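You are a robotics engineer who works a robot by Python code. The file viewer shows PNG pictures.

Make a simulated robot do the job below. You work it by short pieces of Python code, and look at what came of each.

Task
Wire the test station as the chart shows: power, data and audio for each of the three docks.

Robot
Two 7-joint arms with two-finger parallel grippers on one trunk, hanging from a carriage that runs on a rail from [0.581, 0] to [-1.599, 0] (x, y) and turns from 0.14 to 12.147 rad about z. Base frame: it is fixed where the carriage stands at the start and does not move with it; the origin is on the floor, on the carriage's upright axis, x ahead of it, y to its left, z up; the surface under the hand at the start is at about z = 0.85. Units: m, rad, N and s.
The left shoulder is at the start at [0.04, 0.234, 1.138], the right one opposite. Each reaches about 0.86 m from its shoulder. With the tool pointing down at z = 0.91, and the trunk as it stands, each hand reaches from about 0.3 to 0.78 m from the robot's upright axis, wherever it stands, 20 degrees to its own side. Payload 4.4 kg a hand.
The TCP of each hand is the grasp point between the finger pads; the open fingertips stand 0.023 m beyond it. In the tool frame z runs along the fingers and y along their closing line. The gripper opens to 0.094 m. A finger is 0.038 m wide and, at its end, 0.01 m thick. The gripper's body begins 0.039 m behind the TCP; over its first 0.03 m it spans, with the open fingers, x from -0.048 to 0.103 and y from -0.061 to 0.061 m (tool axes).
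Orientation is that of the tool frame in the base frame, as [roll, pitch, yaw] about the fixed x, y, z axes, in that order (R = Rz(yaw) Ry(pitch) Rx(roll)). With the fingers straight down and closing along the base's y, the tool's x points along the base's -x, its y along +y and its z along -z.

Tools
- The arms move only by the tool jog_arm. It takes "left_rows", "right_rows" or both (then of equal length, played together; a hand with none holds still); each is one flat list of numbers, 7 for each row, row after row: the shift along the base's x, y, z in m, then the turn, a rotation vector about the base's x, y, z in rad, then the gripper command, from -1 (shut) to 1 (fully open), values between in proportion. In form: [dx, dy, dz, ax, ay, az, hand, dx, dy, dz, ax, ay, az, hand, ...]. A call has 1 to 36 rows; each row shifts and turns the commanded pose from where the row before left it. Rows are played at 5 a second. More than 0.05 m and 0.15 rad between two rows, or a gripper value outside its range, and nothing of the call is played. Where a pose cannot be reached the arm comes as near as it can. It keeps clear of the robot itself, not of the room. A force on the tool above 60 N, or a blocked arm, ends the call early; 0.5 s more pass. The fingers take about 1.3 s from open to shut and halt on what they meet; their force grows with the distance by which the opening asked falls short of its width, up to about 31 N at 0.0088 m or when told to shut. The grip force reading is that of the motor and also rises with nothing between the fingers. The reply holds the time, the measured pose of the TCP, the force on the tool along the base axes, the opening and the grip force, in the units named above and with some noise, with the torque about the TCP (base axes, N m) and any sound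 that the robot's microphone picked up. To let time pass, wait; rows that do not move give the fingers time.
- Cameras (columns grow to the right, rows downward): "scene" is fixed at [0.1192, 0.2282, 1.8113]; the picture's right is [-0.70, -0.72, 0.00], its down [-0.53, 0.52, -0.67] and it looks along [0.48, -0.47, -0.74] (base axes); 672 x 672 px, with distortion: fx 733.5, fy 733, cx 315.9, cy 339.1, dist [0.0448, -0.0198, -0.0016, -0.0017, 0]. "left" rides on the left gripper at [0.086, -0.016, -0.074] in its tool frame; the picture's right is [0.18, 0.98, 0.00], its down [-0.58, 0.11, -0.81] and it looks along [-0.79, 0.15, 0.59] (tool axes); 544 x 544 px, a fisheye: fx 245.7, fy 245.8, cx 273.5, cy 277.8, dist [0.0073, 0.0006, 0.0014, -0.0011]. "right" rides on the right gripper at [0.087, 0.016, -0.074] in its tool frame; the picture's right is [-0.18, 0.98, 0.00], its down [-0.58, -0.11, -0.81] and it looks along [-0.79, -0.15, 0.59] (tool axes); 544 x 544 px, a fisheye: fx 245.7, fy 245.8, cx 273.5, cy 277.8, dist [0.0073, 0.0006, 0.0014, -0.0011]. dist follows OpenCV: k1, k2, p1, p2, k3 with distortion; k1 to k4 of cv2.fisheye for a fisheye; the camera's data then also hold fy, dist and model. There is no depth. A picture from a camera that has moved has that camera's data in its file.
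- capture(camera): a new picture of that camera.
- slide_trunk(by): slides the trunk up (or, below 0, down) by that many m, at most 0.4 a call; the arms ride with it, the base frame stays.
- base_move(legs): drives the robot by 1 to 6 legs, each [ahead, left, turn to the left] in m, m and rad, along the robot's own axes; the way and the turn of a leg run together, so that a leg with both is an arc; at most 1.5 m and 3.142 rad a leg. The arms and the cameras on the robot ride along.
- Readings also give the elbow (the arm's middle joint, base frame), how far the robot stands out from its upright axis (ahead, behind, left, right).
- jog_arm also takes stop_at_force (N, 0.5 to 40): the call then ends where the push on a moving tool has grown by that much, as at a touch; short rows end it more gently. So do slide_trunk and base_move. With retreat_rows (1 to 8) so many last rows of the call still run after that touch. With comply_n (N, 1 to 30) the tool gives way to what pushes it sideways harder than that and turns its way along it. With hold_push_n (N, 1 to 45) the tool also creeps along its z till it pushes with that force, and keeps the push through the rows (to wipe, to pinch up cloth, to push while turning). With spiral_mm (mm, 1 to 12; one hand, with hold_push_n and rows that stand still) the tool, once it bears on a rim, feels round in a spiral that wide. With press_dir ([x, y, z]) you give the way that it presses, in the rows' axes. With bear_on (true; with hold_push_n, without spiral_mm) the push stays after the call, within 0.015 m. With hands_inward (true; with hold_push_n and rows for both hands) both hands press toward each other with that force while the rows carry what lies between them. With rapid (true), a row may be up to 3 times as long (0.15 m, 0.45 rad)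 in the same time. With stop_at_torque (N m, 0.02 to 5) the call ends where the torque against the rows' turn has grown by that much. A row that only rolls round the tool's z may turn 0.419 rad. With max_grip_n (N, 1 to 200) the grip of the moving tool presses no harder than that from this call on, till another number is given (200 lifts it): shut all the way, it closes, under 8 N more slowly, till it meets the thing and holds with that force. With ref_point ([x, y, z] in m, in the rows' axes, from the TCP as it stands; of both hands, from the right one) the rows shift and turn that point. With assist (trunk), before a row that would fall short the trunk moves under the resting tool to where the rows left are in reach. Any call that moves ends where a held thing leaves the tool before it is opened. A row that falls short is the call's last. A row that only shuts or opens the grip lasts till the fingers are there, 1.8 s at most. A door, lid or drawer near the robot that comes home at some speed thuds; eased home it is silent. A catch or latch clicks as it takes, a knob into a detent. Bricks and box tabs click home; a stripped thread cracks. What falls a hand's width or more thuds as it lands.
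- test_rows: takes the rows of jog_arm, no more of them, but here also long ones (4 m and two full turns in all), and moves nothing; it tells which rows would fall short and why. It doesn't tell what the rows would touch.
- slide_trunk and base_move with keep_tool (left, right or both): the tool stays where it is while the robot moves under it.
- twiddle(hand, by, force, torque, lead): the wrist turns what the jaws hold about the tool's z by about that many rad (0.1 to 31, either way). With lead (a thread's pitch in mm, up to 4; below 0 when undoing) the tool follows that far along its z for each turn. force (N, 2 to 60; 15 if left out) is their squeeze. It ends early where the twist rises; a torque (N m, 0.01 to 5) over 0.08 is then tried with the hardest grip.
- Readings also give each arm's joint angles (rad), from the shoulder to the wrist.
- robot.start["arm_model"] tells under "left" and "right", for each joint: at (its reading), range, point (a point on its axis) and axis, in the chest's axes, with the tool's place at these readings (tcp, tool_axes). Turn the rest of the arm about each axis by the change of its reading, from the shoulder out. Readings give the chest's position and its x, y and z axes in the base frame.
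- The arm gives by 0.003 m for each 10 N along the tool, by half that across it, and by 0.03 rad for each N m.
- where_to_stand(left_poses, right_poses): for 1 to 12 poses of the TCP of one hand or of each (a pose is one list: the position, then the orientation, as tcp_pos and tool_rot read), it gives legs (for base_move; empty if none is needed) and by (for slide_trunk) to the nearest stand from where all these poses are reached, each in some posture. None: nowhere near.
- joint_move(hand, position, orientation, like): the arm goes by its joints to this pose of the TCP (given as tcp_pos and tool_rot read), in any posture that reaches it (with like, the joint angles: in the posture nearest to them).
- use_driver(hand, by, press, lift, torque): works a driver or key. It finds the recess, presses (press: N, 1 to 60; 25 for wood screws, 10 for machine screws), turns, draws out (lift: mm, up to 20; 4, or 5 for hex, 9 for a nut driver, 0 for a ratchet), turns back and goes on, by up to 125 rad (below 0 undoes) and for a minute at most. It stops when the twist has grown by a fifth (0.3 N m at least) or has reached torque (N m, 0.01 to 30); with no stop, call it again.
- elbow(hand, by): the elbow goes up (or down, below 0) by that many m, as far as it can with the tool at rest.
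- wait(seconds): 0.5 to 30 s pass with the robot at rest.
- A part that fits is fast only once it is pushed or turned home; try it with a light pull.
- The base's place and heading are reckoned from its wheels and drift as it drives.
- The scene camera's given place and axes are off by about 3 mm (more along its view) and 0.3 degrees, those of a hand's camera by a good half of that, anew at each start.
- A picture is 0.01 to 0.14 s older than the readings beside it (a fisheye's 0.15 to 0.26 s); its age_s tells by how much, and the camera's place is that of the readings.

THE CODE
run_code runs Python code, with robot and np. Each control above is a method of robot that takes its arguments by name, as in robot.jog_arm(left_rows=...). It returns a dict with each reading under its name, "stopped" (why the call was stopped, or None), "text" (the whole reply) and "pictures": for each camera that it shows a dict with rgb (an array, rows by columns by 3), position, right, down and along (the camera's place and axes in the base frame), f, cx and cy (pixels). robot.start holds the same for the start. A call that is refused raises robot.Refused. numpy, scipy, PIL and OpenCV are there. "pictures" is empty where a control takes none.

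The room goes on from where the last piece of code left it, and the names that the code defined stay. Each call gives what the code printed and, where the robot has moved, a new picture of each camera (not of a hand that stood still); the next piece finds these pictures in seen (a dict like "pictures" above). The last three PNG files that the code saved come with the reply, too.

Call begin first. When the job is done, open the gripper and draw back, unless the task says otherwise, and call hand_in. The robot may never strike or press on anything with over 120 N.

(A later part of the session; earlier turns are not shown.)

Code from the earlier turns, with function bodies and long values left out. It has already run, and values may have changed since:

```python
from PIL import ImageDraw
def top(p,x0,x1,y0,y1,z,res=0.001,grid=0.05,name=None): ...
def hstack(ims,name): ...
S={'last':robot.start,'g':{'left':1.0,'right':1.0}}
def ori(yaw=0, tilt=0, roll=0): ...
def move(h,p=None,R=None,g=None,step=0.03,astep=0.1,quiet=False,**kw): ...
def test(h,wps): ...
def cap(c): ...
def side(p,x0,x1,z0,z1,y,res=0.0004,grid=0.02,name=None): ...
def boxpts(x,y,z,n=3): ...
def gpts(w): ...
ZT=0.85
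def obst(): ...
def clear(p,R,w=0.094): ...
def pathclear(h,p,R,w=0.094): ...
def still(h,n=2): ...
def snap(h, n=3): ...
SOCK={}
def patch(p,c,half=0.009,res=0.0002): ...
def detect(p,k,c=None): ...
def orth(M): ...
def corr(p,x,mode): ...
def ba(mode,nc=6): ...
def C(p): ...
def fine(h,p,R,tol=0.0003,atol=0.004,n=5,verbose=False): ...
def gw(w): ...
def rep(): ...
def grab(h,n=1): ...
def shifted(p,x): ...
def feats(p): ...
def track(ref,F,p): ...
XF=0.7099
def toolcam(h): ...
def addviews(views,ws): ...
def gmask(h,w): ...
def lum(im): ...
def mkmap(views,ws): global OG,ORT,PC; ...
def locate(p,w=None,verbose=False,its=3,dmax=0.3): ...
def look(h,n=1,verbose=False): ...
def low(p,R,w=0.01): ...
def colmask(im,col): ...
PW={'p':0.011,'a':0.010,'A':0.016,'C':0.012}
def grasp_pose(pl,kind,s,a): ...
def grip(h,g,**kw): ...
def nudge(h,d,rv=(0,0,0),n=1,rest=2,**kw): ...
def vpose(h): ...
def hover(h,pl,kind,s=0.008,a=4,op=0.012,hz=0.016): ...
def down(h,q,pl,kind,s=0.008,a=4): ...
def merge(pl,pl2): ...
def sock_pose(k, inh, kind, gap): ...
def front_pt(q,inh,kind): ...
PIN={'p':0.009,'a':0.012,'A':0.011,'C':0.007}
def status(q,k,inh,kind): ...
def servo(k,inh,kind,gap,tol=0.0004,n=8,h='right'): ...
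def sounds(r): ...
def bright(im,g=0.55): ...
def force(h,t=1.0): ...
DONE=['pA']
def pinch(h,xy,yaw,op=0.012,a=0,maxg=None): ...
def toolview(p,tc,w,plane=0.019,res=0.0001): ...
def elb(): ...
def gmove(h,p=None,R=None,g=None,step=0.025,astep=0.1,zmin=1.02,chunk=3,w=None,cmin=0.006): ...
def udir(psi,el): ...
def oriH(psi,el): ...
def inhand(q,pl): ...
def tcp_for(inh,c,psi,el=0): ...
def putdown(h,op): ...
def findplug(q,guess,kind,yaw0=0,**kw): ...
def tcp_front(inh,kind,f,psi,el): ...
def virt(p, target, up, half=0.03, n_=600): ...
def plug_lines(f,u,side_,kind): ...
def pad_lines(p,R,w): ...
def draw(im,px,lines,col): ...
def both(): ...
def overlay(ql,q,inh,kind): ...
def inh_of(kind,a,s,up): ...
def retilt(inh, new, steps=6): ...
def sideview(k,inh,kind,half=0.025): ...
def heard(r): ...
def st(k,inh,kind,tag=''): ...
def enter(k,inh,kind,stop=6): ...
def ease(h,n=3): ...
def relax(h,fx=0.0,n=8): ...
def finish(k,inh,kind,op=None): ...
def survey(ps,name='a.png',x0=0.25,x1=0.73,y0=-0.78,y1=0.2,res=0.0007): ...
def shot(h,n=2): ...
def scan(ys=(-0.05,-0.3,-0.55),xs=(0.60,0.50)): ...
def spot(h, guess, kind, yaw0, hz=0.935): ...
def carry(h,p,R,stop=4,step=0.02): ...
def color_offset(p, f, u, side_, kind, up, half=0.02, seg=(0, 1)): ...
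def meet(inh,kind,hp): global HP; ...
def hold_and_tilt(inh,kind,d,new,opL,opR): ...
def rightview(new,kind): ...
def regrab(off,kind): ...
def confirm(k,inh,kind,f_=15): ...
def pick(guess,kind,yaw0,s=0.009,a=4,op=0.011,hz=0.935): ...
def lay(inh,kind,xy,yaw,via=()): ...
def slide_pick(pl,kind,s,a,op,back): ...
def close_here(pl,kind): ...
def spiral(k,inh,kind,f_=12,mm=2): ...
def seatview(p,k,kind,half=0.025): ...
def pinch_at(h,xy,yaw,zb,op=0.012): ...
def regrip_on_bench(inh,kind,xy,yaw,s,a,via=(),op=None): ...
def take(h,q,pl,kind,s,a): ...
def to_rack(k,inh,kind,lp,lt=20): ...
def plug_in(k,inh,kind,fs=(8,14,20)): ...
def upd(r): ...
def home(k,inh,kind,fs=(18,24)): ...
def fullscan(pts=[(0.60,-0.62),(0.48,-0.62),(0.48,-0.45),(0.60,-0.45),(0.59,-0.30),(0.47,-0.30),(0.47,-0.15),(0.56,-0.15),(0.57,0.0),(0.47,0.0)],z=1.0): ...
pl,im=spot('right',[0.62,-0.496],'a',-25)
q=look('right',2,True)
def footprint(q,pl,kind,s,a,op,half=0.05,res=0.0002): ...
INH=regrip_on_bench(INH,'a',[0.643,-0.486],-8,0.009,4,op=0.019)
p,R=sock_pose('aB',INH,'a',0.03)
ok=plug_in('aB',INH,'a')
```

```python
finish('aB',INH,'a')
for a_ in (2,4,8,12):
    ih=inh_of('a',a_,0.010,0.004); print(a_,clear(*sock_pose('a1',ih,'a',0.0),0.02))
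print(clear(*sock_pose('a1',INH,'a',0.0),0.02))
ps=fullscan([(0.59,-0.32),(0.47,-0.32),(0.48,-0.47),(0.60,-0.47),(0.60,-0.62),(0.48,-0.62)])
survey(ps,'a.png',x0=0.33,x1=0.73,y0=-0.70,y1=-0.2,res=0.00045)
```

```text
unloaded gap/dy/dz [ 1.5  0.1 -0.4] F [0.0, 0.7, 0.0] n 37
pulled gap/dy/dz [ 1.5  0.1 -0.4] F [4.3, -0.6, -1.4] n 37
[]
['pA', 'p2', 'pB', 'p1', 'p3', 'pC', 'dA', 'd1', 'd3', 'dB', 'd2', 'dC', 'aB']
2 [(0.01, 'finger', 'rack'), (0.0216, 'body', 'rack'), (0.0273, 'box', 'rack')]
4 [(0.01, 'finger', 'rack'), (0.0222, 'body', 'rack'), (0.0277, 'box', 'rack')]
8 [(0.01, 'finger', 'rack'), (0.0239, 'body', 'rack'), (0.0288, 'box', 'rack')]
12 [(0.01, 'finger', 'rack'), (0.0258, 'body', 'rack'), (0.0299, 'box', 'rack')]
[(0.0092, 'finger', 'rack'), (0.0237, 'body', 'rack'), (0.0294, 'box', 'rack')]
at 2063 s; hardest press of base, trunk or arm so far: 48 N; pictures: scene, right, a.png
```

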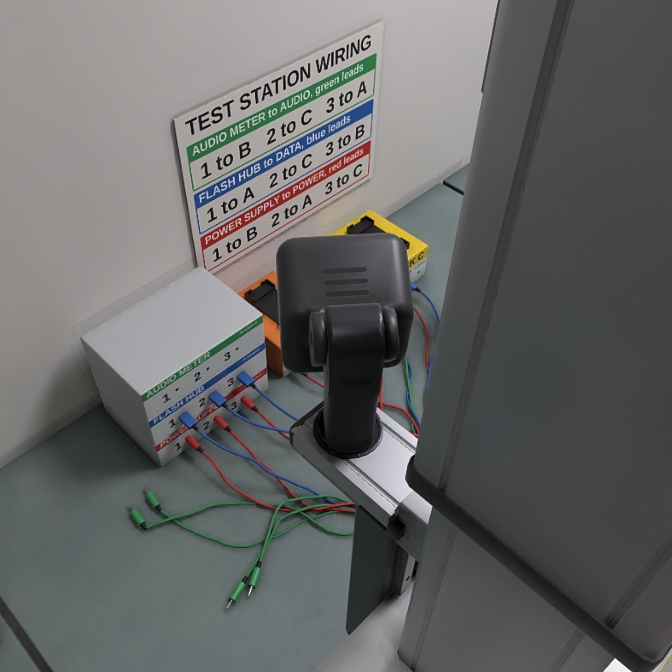

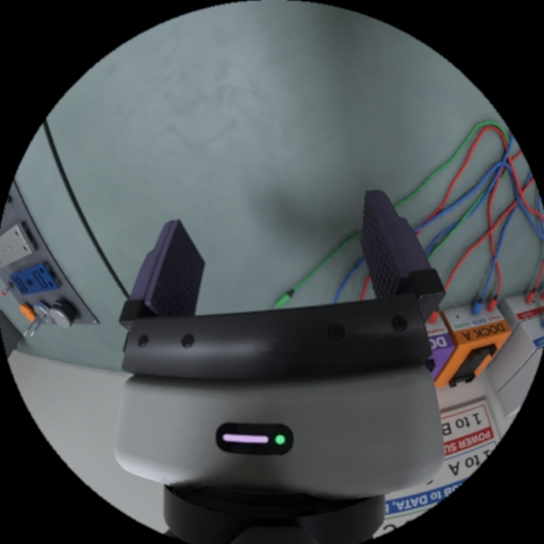

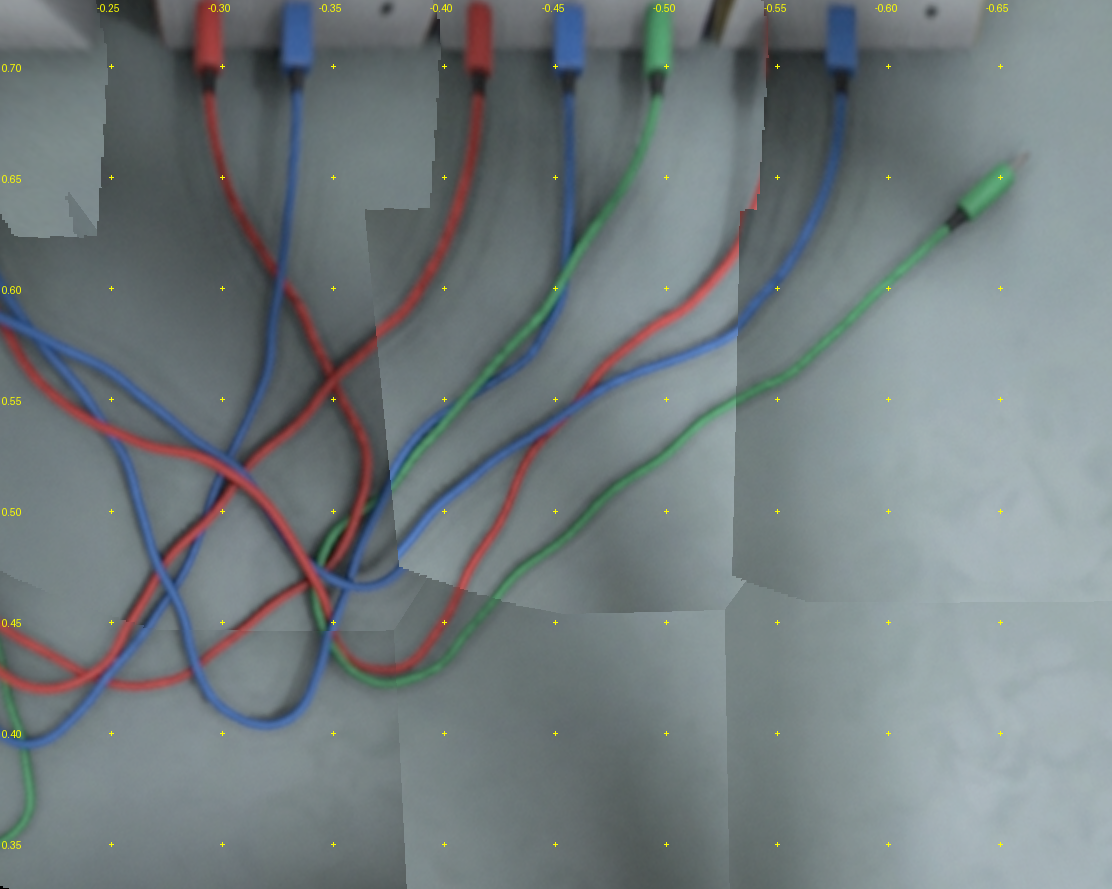

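```python
INH=pick([0.643,-0.643],'a',-47,s=0.009,a=4)
nudge('right',[-0.01,0.01,0.04],n=4,rest=0)
for c,y in [([0.56,-0.56,0.94],-40),([0.54,-0.38,0.985],-10),([0.56,-0.22,1.0],15),([0.61,-0.11,1.0],15)]:
    carry('right',*tcp_for(INH,c,y),stop=3)
elb()
```

```text
{'c': array([ 0.6423, -0.6416,  0.855 ]), 'yaw': -47.3, 'L': 0.0285, 'W': 0.0108} n 26
clear at grasp [(0.0, 'finger', 'table'), (0.0174, 'body', 'dock'), (0.019, 'box', 'dock')]
{'c': array([ 0.642 , -0.6411,  0.855 ]), 'yaw': -46.3, 'L': 0.0288, 'W': 0.0106} 24
STOPPED stopped in row 7 (right hand): the force on the tool changed by as much as was asked; the commanded pose now lies on the row's line, as far along as the tool got
down: tcp err mm [-0.1 -0.2  0.3] n 19 F [0.1, -0.7, 0.6]
right p [0.6323, -0.629, 0.8729] rot [-3.142, 0.068, 2.312] F [0.2, 0.1, 0.2] w 0.0096 gf 31.4 stop None
in hand c mm [-15.    0.   20.4] tilt 4.2 lowest 0.8503
carried; F [ 0.5 -0.5  0.1] w 0.0096
carried; F [ 0.3  0.6 -0.6] w 0.0096
carried; F [ 0.3 -0.3 -0.5] w 0.0096
carried; F [-0.2 -0.3 -0.3] w 0.0096
elbows [0.3145, 0.5907, 1.1678] [0.519, -0.4309, 1.1146]
at 2104 s; hardest press of base, trunk or arm so far: 48 N; pictures: scene, right, b.png
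```

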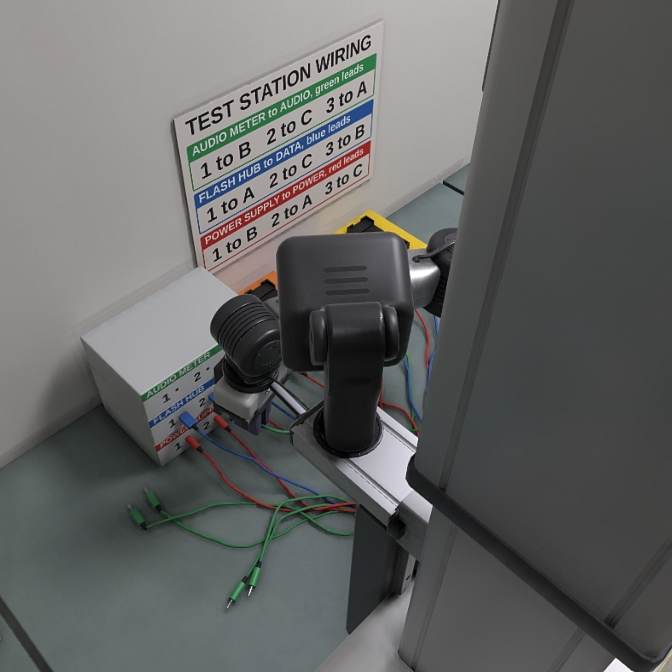

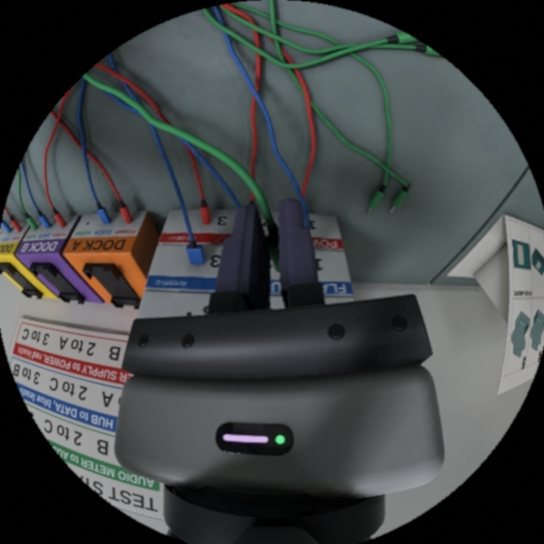

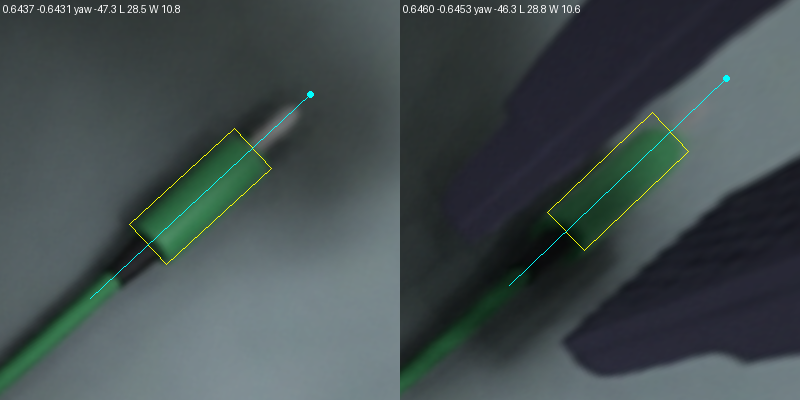

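```python
p,R=sock_pose('a1',INH,'a',0.032); carry('right',p,R,stop=3); elb()
gmove('left',[0.60,0.16,1.09],ori(-70,22),step=0.04); gmove('left',[0.628,0.065,1.055],ori(-78,25)); elb()
servo('a1',INH,'a',PIN['a']+0.007,tol=0.001,n=3); print(force('right'))
hstack(sideview('a1',INH,'a'),'a.png')
```

```text
carried; F [ 0.2  0.7 -0.3] w 0.0096
elbows [0.3145, 0.5907, 1.1678] [0.5455, -0.3814, 1.1169]
elbows [0.5117, 0.435, 1.1303] [0.5428, -0.3805, 1.1161]
  servo gap/dy/dz mm [31.48  0.56  0.72] rot mrad [ 0.  5. -2.] n 20
  servo gap/dy/dz mm [19.19 -0.13 -0.78] rot mrad [-0.  5. -2.] n 20
(array([ 0.7,  0. , -0.3]), array([ 0.02,  0.  , -0.02]))
locate n 12 med px 0.12 tcp shift mm [-0.9  0.1  0.2] rot mrad [-5.1 -3.6 11.5]
locate n 21 med px 0.08 tcp shift mm [-0.3  0.7 -0.5] rot mrad [ 0.6 -2.5  2.6]
status mm [19.2 -0.1 -0.8]
at 2116 s; hardest press of base, trunk or arm so far: 48 N; pictures: scene, right, left, a.png
```

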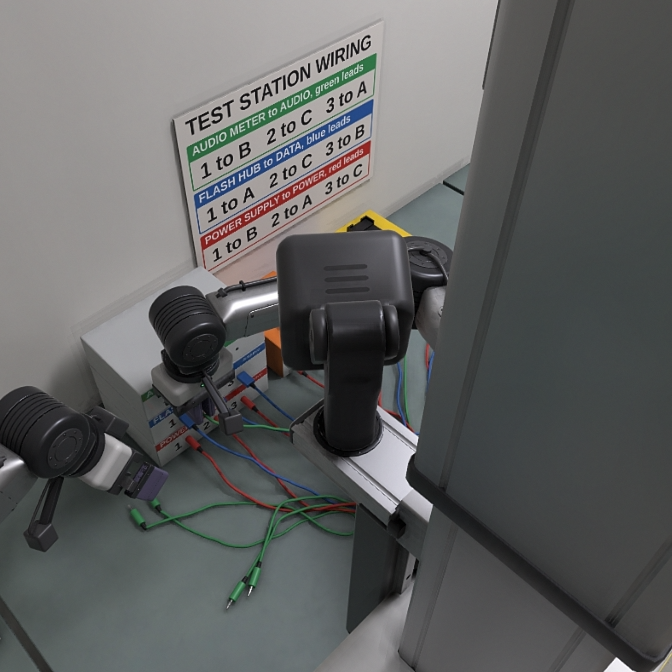

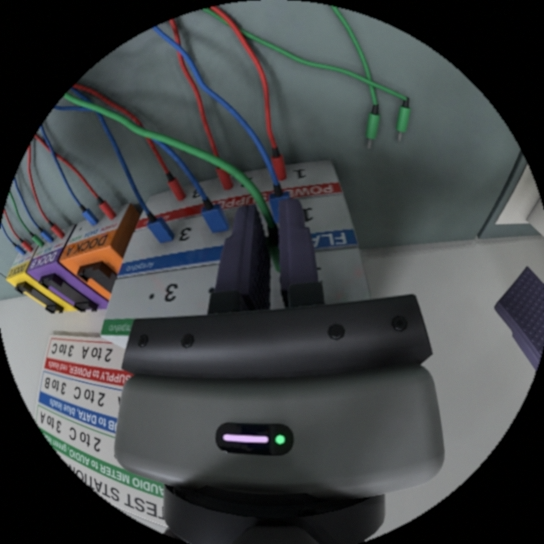

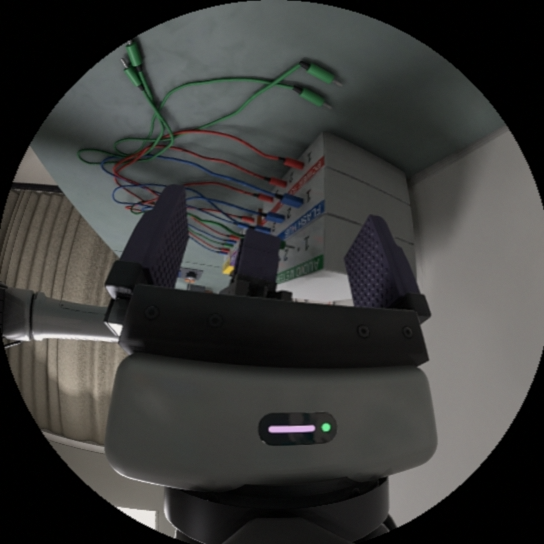

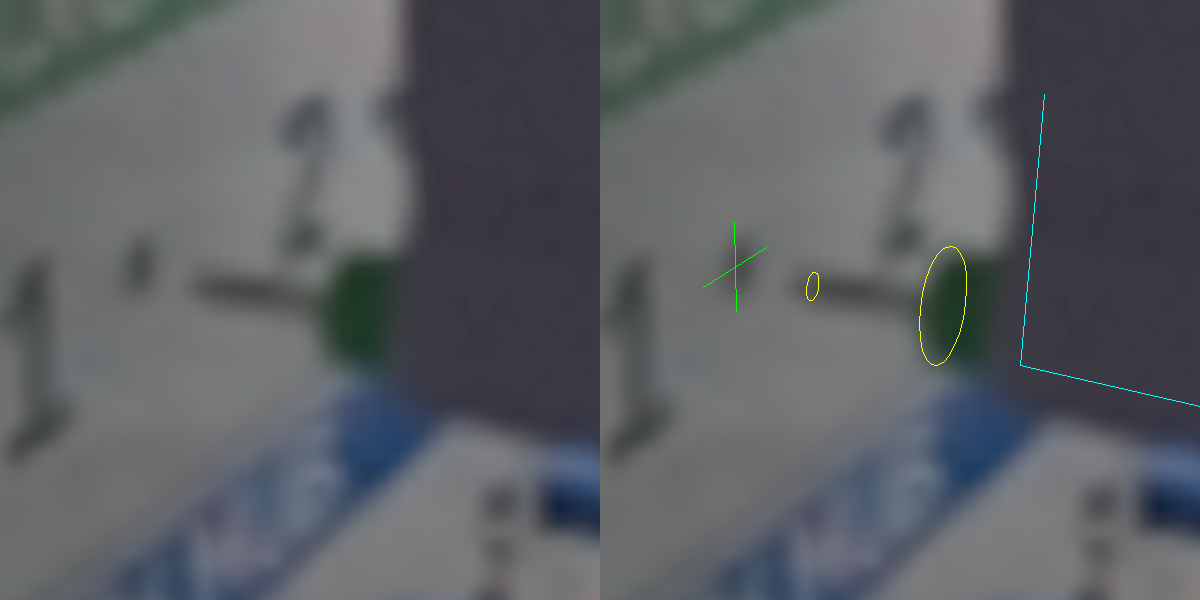

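```python
PIN['a']=0.0135
ok=plug_in('a1',INH,'a'); print(ok)
hstack(sideview('a1',INH,'a'),'a.png')
```

```text
servo gap/dy/dz mm [19.15 -0.14 -0.79] rot mrad [ 0.  4. -2.] n 20
  servo gap/dy/dz mm [15.66 -0.77  0.22] rot mrad [ 0.  4. -2.] n 23
  servo gap/dy/dz mm [15.03 -0.03  0.13] rot mrad [ 1.  4. -1.] n 23
STOPPED stopped in row 9 (right hand): the force on the tool changed by as much as was asked; the commanded pose now lies on the row's line, as far along as the tool got
[]
entered gap/dy/dz [ 8.6 -0.1  0.1] F [-0.5, -2.2, 0.3] n 25
pressed 8 gap/dy/dz [ 5.5 -0.   0.1] F [-7.2, -0.3, 0.7] n 25
   [ 2131.6 heard: snap ]
pressed 14 gap/dy/dz [ 0.1 -0.1  0.1] F [-13.6, -1.2, 3.1] n 24
 gap/dy/dz [ 0.1 -0.1  0.1] F [-13.7, -0.8, 2.7] n 24
[]
confirm gap/dy/dz [-0.  -0.  -0.2] F [-20.4, -2.9, 5.5] n 23
True
locate n 10 med px 0.19 tcp shift mm [-0.6 -1.4  0.9] rot mrad [ 2.  -0.6  9.1]
locate n 24 med px 0.07 tcp shift mm [-0.1  1.1  0. ] rot mrad [ 2.4 -2.1  3.1]
status mm [-0.  -0.  -0.2]
at 2136 s; hardest press of base, trunk or arm so far: 48 N; pictures: scene, right, left, a.png
```

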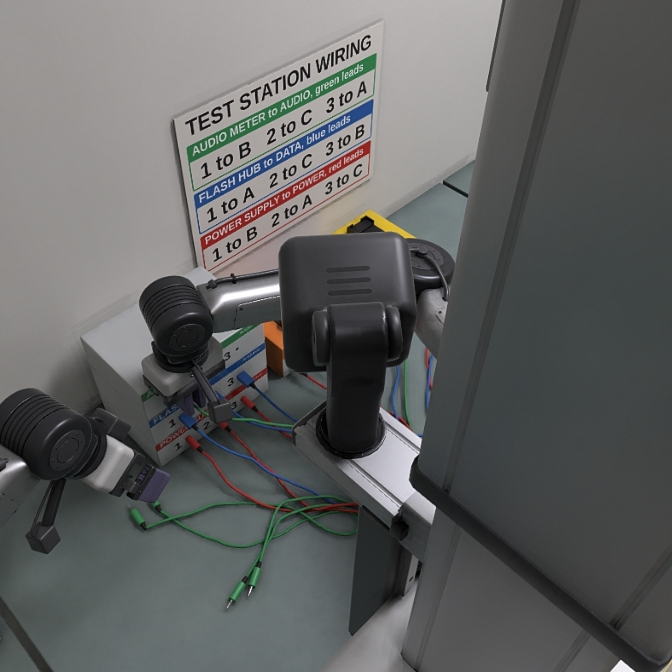

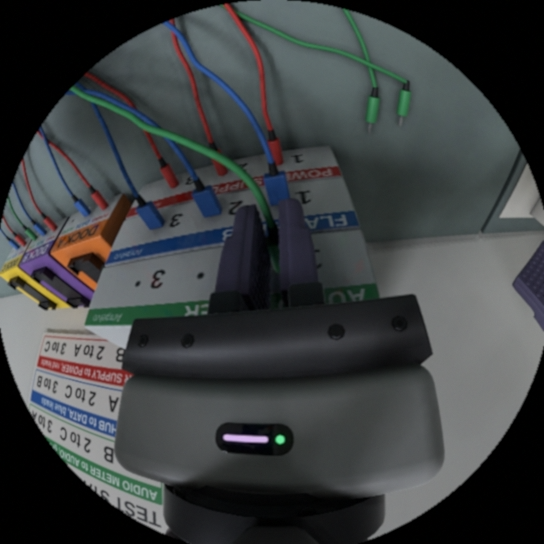

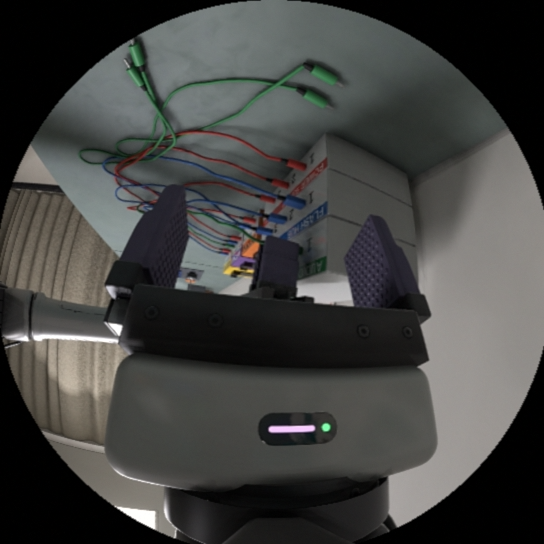

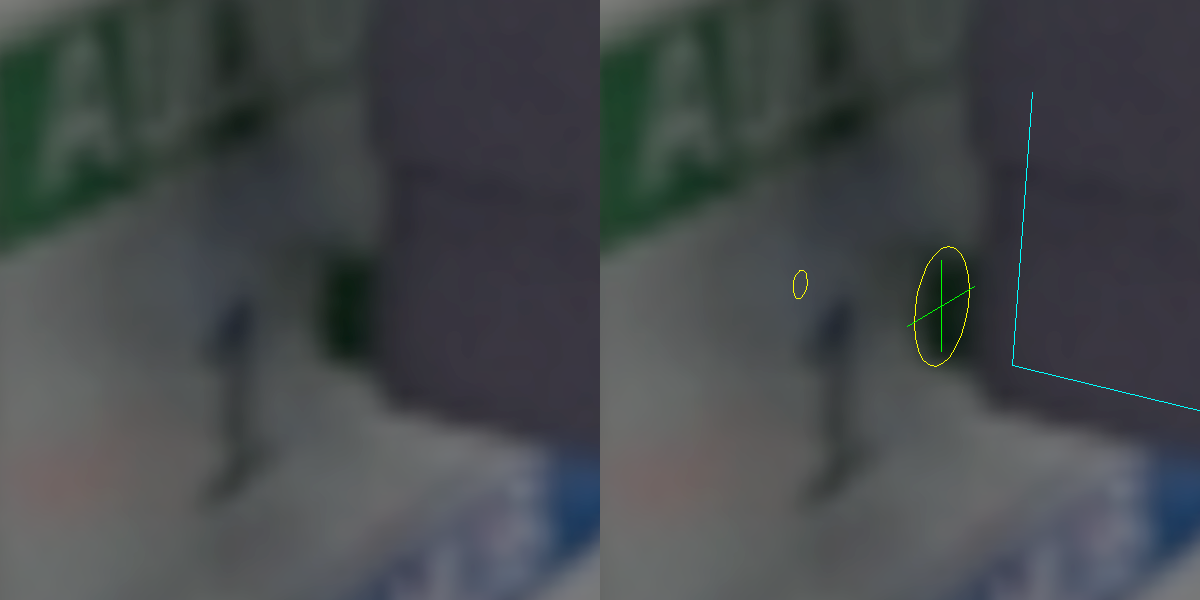

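```python
finish('a1',INH,'a')
_obst0=obst
def obst():
    o=_obst0(); o['drow']=([0.66,-0.195,0],[XF,-0.063,0.940])
    for k in ('a1','a2','a3'):
        if k in DONE: o[k]=([0.66,SOCK[k][1]-0.007,0],[XF,SOCK[k][1]+0.007,1.001])
    return o
gmove('left',[0.58,0.18,1.09],ori(-55,18),step=0.04); gmove('left',[0.52,0.33,1.12],ori(-40,10),g=1,step=0.04)
gmove('right',[0.55,-0.03,1.06],ori(0,-8),g=1,step=0.04)
ps=fullscan([(0.56,0.03),(0.47,0.03),(0.46,-0.12),(0.52,-0.12)],z=1.0)
survey(ps,'a.png',x0=0.33,x1=0.73,y0=-0.38,y1=0.12,res=0.00045); elb()
print(test('right',[(np.array([0.47,0.0,0.94]),ori(100,0))]))
```

```text
unloaded gap/dy/dz [ 0.  -0.1 -0.1] F [0.1, 0.7, -0.9] n 24
pulled gap/dy/dz [ 0.  -0.1 -0.1] F [2.4, 2.4, -1.6] n 25
[]
['pA', 'p2', 'pB', 'p1', 'p3', 'pC', 'dA', 'd1', 'd3', 'dB', 'd2', 'dC', 'aB', 'a1']
elbows [0.3165, 0.5905, 1.166] [0.513, -0.4424, 1.1142]
every row is in reach
at 2165 s; hardest press of base, trunk or arm so far: 48 N; pictures: scene, right, left, a.png
```

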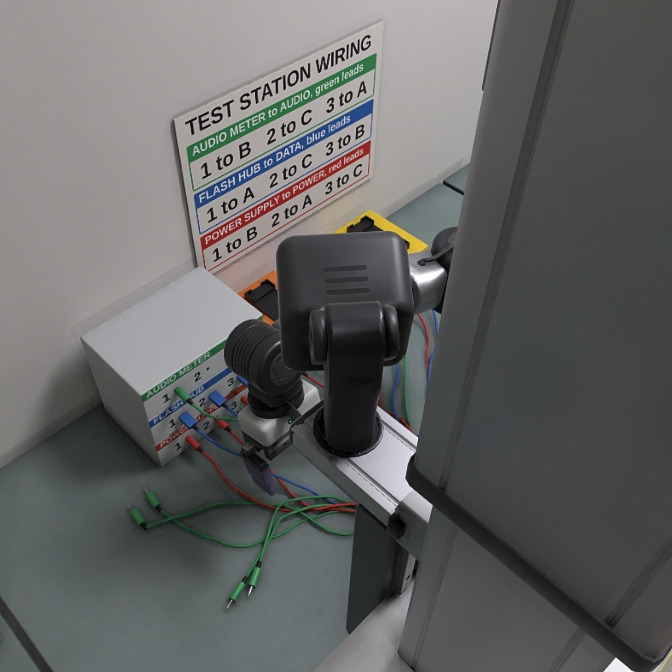

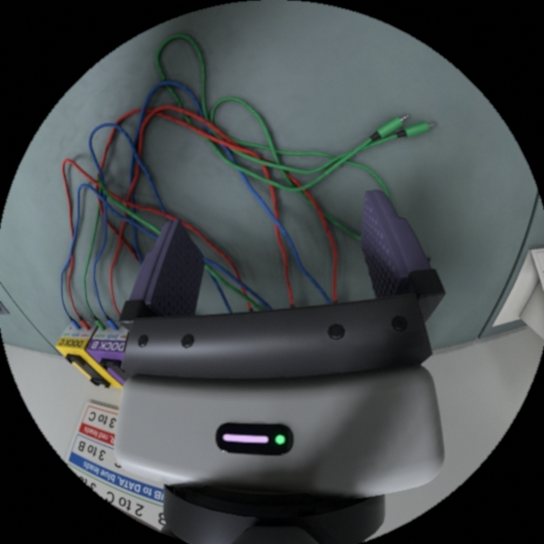

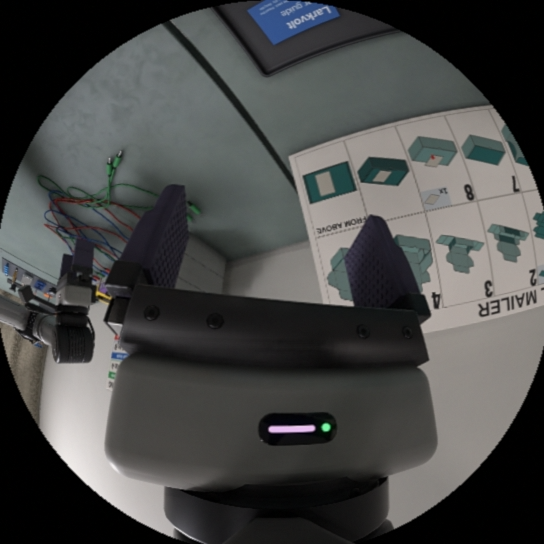

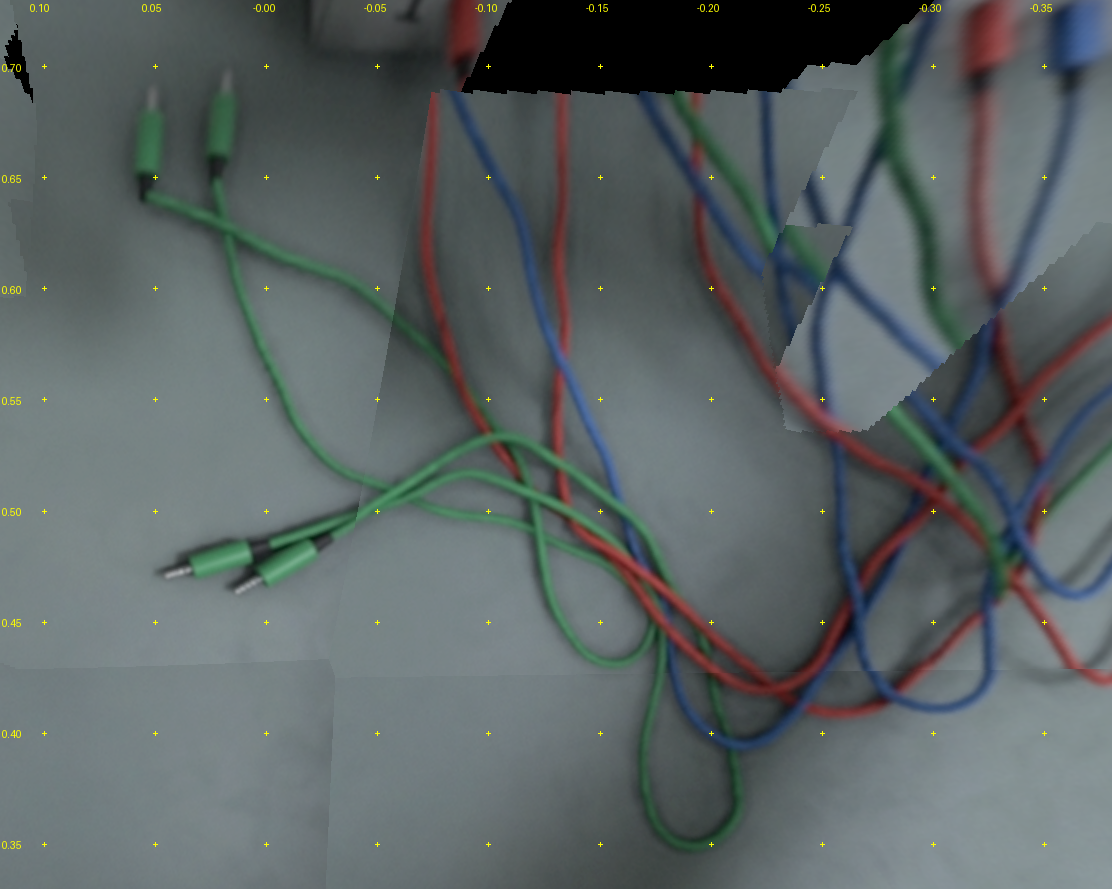

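```python
gmove('right',[0.50,-0.03,1.0],ori(60,0),g=gw(0.06),step=0.04); elb()
gmove('right',[0.495,-0.02,0.935],ori(100,0)); q1=look('right',3,True); elb()
im1=top(q1,0.42,0.56,-0.16,0.0,ZT+0.004,res=0.00025,grid=0.02)
gmove('right',[0.475,0.04,0.935],ori(104,0)); q=look('right',3,True); elb()
im2=top(q,0.42,0.56,-0.07,0.07,ZT+0.005,res=0.00025,grid=0.02); hstack([im2,im1],'a.png')
```

```text
elbows [0.3165, 0.5905, 1.166] [0.5564, -0.3445, 1.1158]
locate: too few 3
elbows [0.3165, 0.5905, 1.166] [0.5497, -0.3437, 1.0766]
locate: too few 0
elbows [0.3124, 0.5943, 1.1684] [0.5687, -0.2735, 1.0763]
at 2174 s; hardest press of base, trunk or arm so far: 48 N; pictures: scene, right, a.png
```

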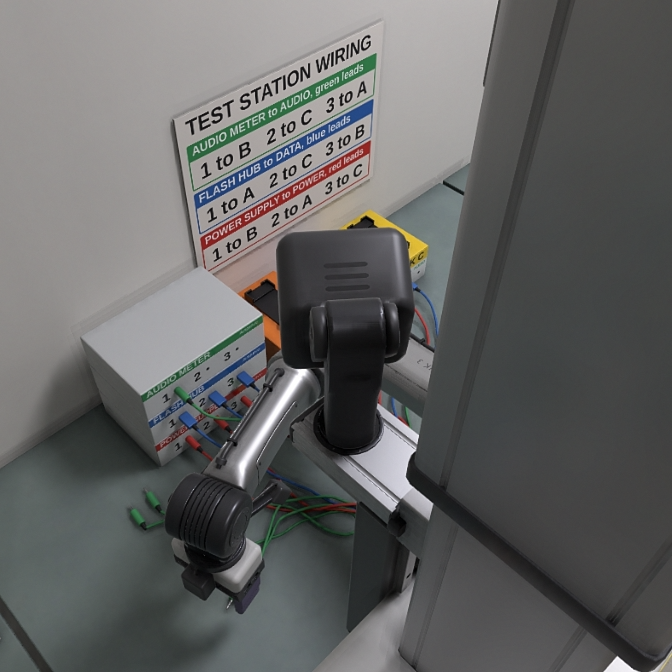

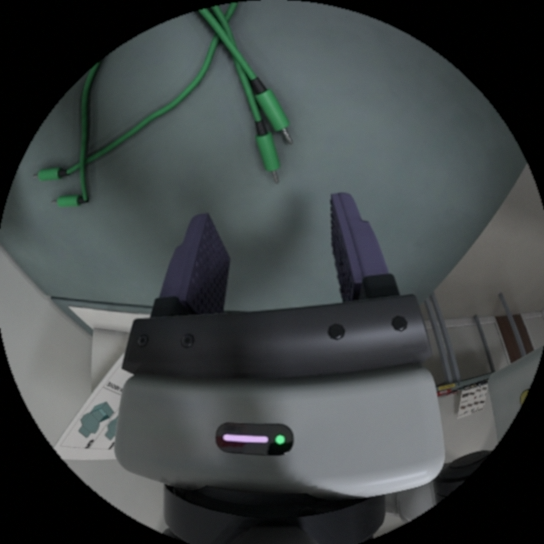

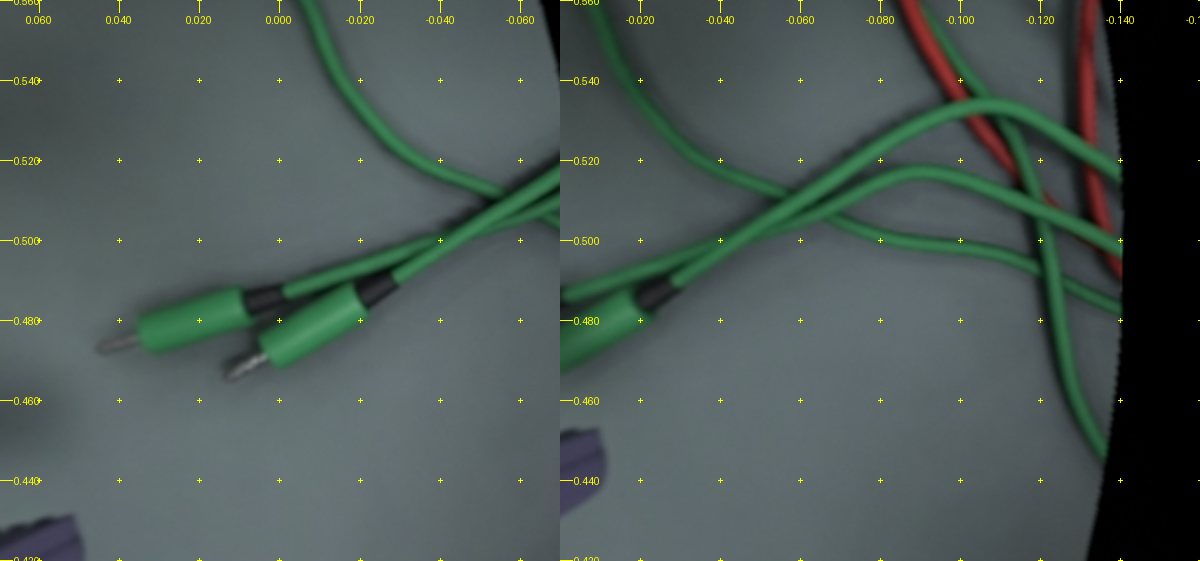

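```python
pla,im=findplug(q,[0.480,0.022],'a',104,half=0.022); print(pla)
pla=dict(c=np.array([0.4803,0.0215,ZT+0.005]),yaw=105.0,L=0.028,W=0.0108)
hstack([im,footprint(q,pla,'a',-0.024,0,0.008)],'a.png')
```

```text
{'c': array([0.4806, 0.0197, 0.855 ]), 'yaw': 106.6, 'L': 0.0285, 'W': 0.011}
at 2174 s; hardest press of base, trunk or arm so far: 48 N; pictures: a.png
```

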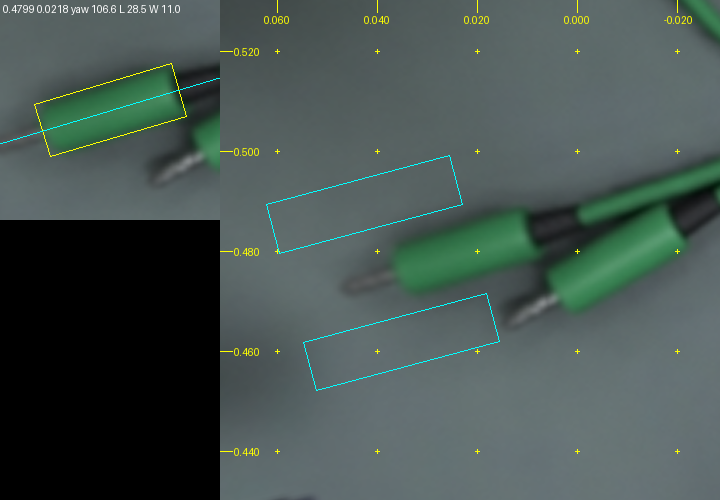

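```python
pla=dict(c=np.array([0.4804,0.0205,ZT+0.005]),yaw=106.0,L=0.028,W=0.0108)
q,pl2,im2=hover('right',pla,'a',-0.0255,0,0.008); print(pl2)
INH=take('right',q,pla,'a',-0.0255,0); assert abs(S['last']['right_width']-0.0095)<0.0018
nudge('right',[0,0,0.006],n=2,rest=0)
carry('right',*tcp_for(INH,[0.525,0.045,ZT+0.012],75),stop=3)
putdown('right',0.0185); nudge('right',[0,0,0.045],n=4)
gmove('right',[0.465,0.02,0.935],ori(110,0),g=gw(0.06)); q=look('right',2); elb()
plb,im=findplug(q,[0.478,-0.008],'a',120); print(plb)
hstack([footprint(q,plb,'a',0.009,4,0.008,half=0.07,res=0.00025),footprint(q,plb,'a',-0.014,0,0.008,half=0.07,res=0.00025)],'a.png')
```

```text
locate: too few 0
{'c': array([0.4797, 0.02  , 0.855 ]), 'yaw': 108.1, 'L': 0.0294, 'W': 0.0116}
STOPPED stopped in row 8 (right hand): the force on the tool changed by as much as was asked; the commanded pose now lies on the row's line, as far along as the tool got
locate: too few 0
down: tcp err mm [1.9 0.1 0.4] n 0 F [-0.3, -0.3, 1.8]
locate: too few 0
right p [0.4769, 0.0392, 0.8736] rot [-3.141, 0.005, -1.292] F [-0.8, 0.2, -0.2] w 0.0097 gf 31.1 stop None
in hand c mm [19.   0.  17.8] tilt 0.3 lowest 0.8505
carried; F [-0.5 -0.2 -0.1] w 0.0097
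STOPPED stopped in row 7 (right hand): the force on the tool changed by as much as was asked; the commanded pose now lies on the row's line, as far along as the tool got
locate: too few 0
elbows [0.3124, 0.5943, 1.1684] [0.5615, -0.2869, 1.0665]
{'c': array([0.4921, 0.0021, 0.855 ]), 'yaw': 141.7, 'L': 0.0279, 'W': 0.0117}
at 2195 s; hardest press of base, trunk or arm so far: 48 N; pictures: scene, right, a.png
```

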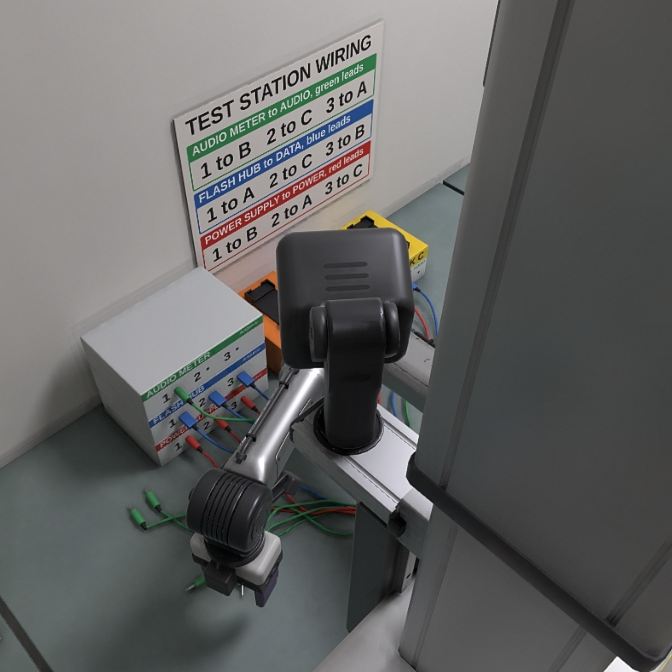

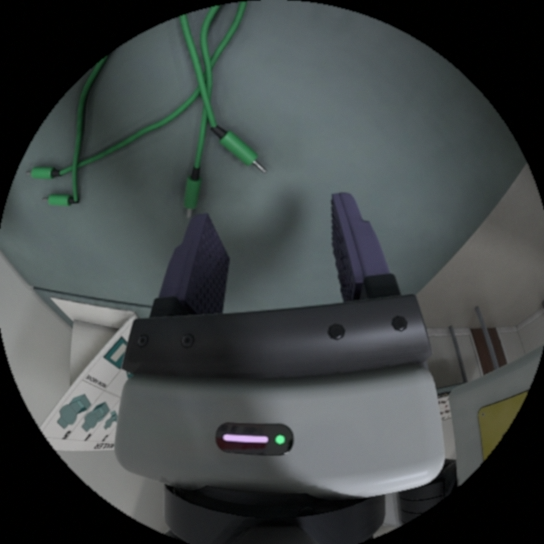

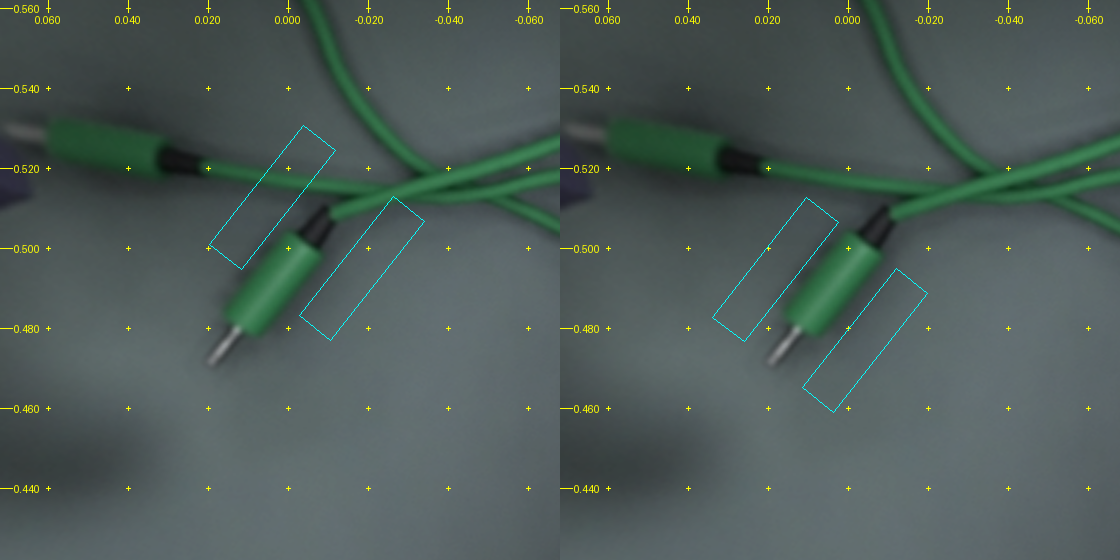

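```python
print(test('right',[grasp_pose(plb,'a',-0.018,0)]))
INH=pick(plb['c'],'a',141.7,s=-0.018,a=0,op=0.008); elb()
nudge('right',[0,0,0.012],n=3,rest=0)
INH=regrip_on_bench(INH,'a',[0.462,0.005],118,0.009,4,op=0.020); elb()
```

```text
every row is in reach
locate: too few 0
{'c': array([0.4924, 0.0023, 0.855 ]), 'yaw': 141.6, 'L': 0.028, 'W': 0.0111} n 0
clear at grasp [(0.0, 'finger', 'table'), (0.06, 'body', 'table'), (0.066, 'box', 'table')]
locate: too few 0
{'c': array([0.493 , 0.0031, 0.855 ]), 'yaw': 140.1, 'L': 0.0289, 'W': 0.0114} 0
STOPPED stopped in row 6 (right hand): the force on the tool changed by as much as was asked; the commanded pose now lies on the row's line, as far along as the tool got
locate: too few 0
down: tcp err mm [-1.6  0.6  0.7] n 0 F [0.5, -0.4, -0.6]
locate: too few 0
right p [0.482, 0.011, 0.8737] rot [3.138, 0.0, -0.669] F [-0.7, 0.0, 0.9] w 0.0098 gf 30.6 stop None
in hand c mm [13.6  0.  17.8] tilt -0.0 lowest 0.8507
elbows [0.3124, 0.5943, 1.1684] [0.5554, -0.3061, 1.0424]
carried; F [ 0.8 -0.6  0. ] w 0.0098
STOPPED stopped in row 9 (right hand): the force on the tool changed by as much as was asked; the commanded pose now lies on the row's line, as far along as the tool got
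locate: too few 0
{'c': array([0.4617, 0.007 , 0.855 ]), 'yaw': 122.7, 'L': 0.0289, 'W': 0.0122} 0
locate: too few 0
{'c': array([0.4614, 0.0052, 0.855 ]), 'yaw': 119.7, 'L': 0.026, 'W': 0.0105}
STOPPED stopped in row 8 (right hand): the force on the tool changed by as much as was asked; the commanded pose now lies on the row's line, as far along as the tool got
locate: too few 0
down: tcp err mm [ 1.7 -0.2  0.8] n 0 F [-0.2, -0.3, 0.6]
locate: too few 0
right p [0.4717, -0.0092, 0.8751] rot [-3.14, 0.067, -1.017] F [0.4, -0.5, -0.4] w 0.0098 gf 31.1 stop None
in hand c mm [-16.3   0.   20.2] tilt 3.8 lowest 0.8509
elbows [0.3124, 0.5943, 1.1684] [0.5421, -0.3393, 1.0284]
at 2224 s; hardest press of base, trunk or arm so far: 48 N; pictures: scene, right, b.png, c.png
```

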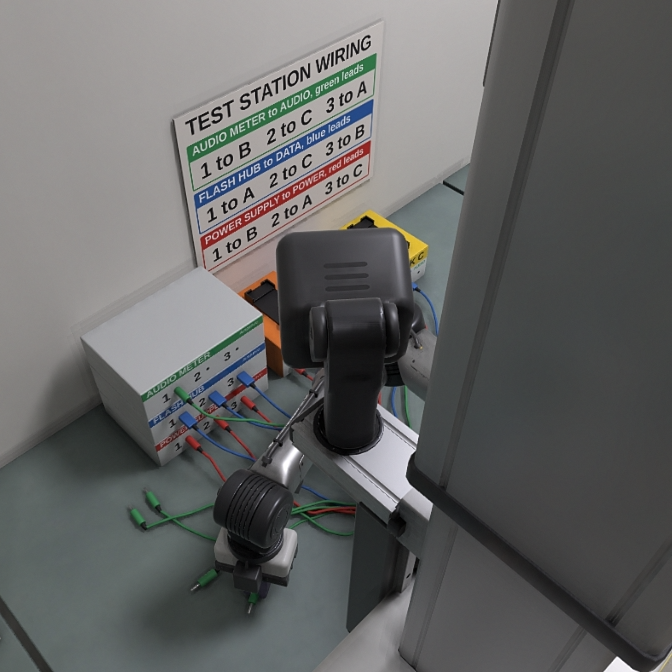

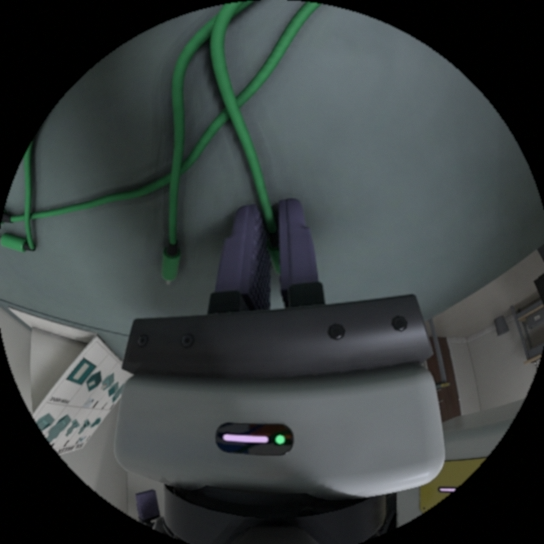

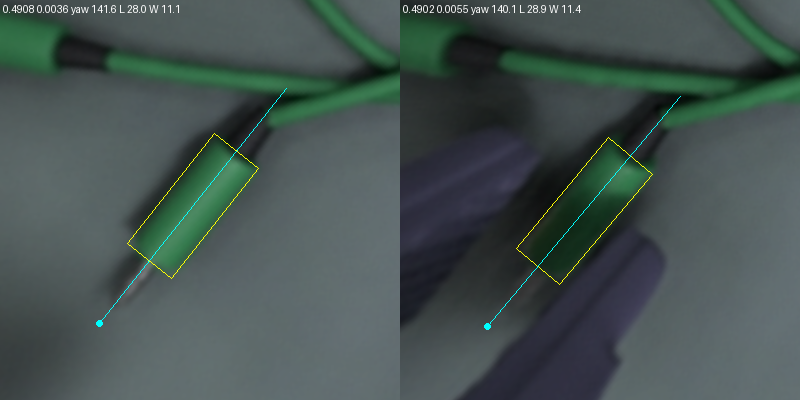

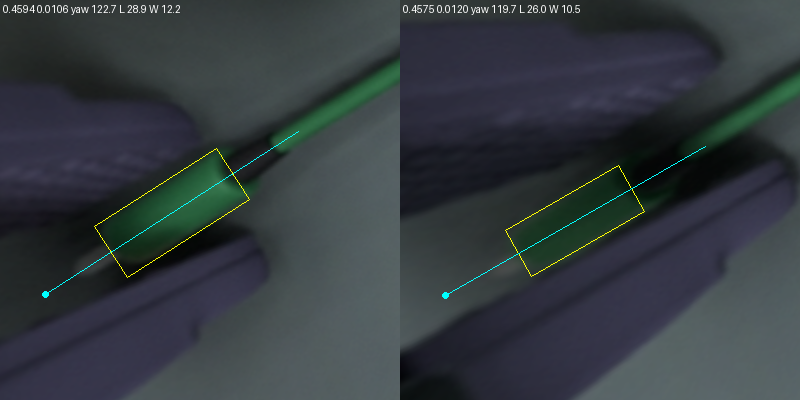

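```python
nudge('right',[0,0,0.05],n=4,rest=0); upd(robot.elbow(hand='right',by=0.05)); elb()
for c,y in [([0.48,-0.05,0.96],80),([0.49,-0.17,0.99],10),([0.47,-0.30,0.97],-45),([0.43,-0.44,0.90],-70)]:
    carry('right',*tcp_for(INH,c,y),stop=3)
elb()
lay(INH,'a',[0.425,-0.47],-70)
gmove('right',[0.47,-0.45,1.0],ori(0,-15),g=1,step=0.04)
ps=fullscan([(0.46,-0.45),(0.46,-0.30),(0.46,-0.13),(0.52,-0.10),(0.55,0.03),(0.47,0.03)],z=1.01)
survey(ps,'a.png',x0=0.33,x1=0.73,y0=-0.52,y1=0.12,res=0.0005); elb()
```

```text
elbows [0.3111, 0.5907, 1.1657] [0.559, -0.3353, 1.1054]
carried; F [ 0.2  0.6 -0.1] w 0.0098
carried; F [ 0.  -0.2 -0.1] w 0.0098
carried; F [ 0.3 -0.1 -0.4] w 0.0098
carried; F [ 0.  -0.4 -0.8] w 0.0098
elbows [0.3131, 0.5906, 1.1658] [0.4418, -0.5199, 1.1492]
carried; F [0.  0.4 0.3] w 0.0098
right p [0.4847, -0.2271, 0.9816] rot [-3.138, 0.023, 3.043] F [1.4, -0.1, -1.0] w 0.0098 gf 30.4 stop None
   err [0.0657 0.2263 0.1006] 1.124
elbows [0.3128, 0.5887, 1.1605] [0.5708, -0.2881, 1.145]
at 2268 s; hardest press of base, trunk or arm so far: 48 N; pictures: scene, right, a.png
```

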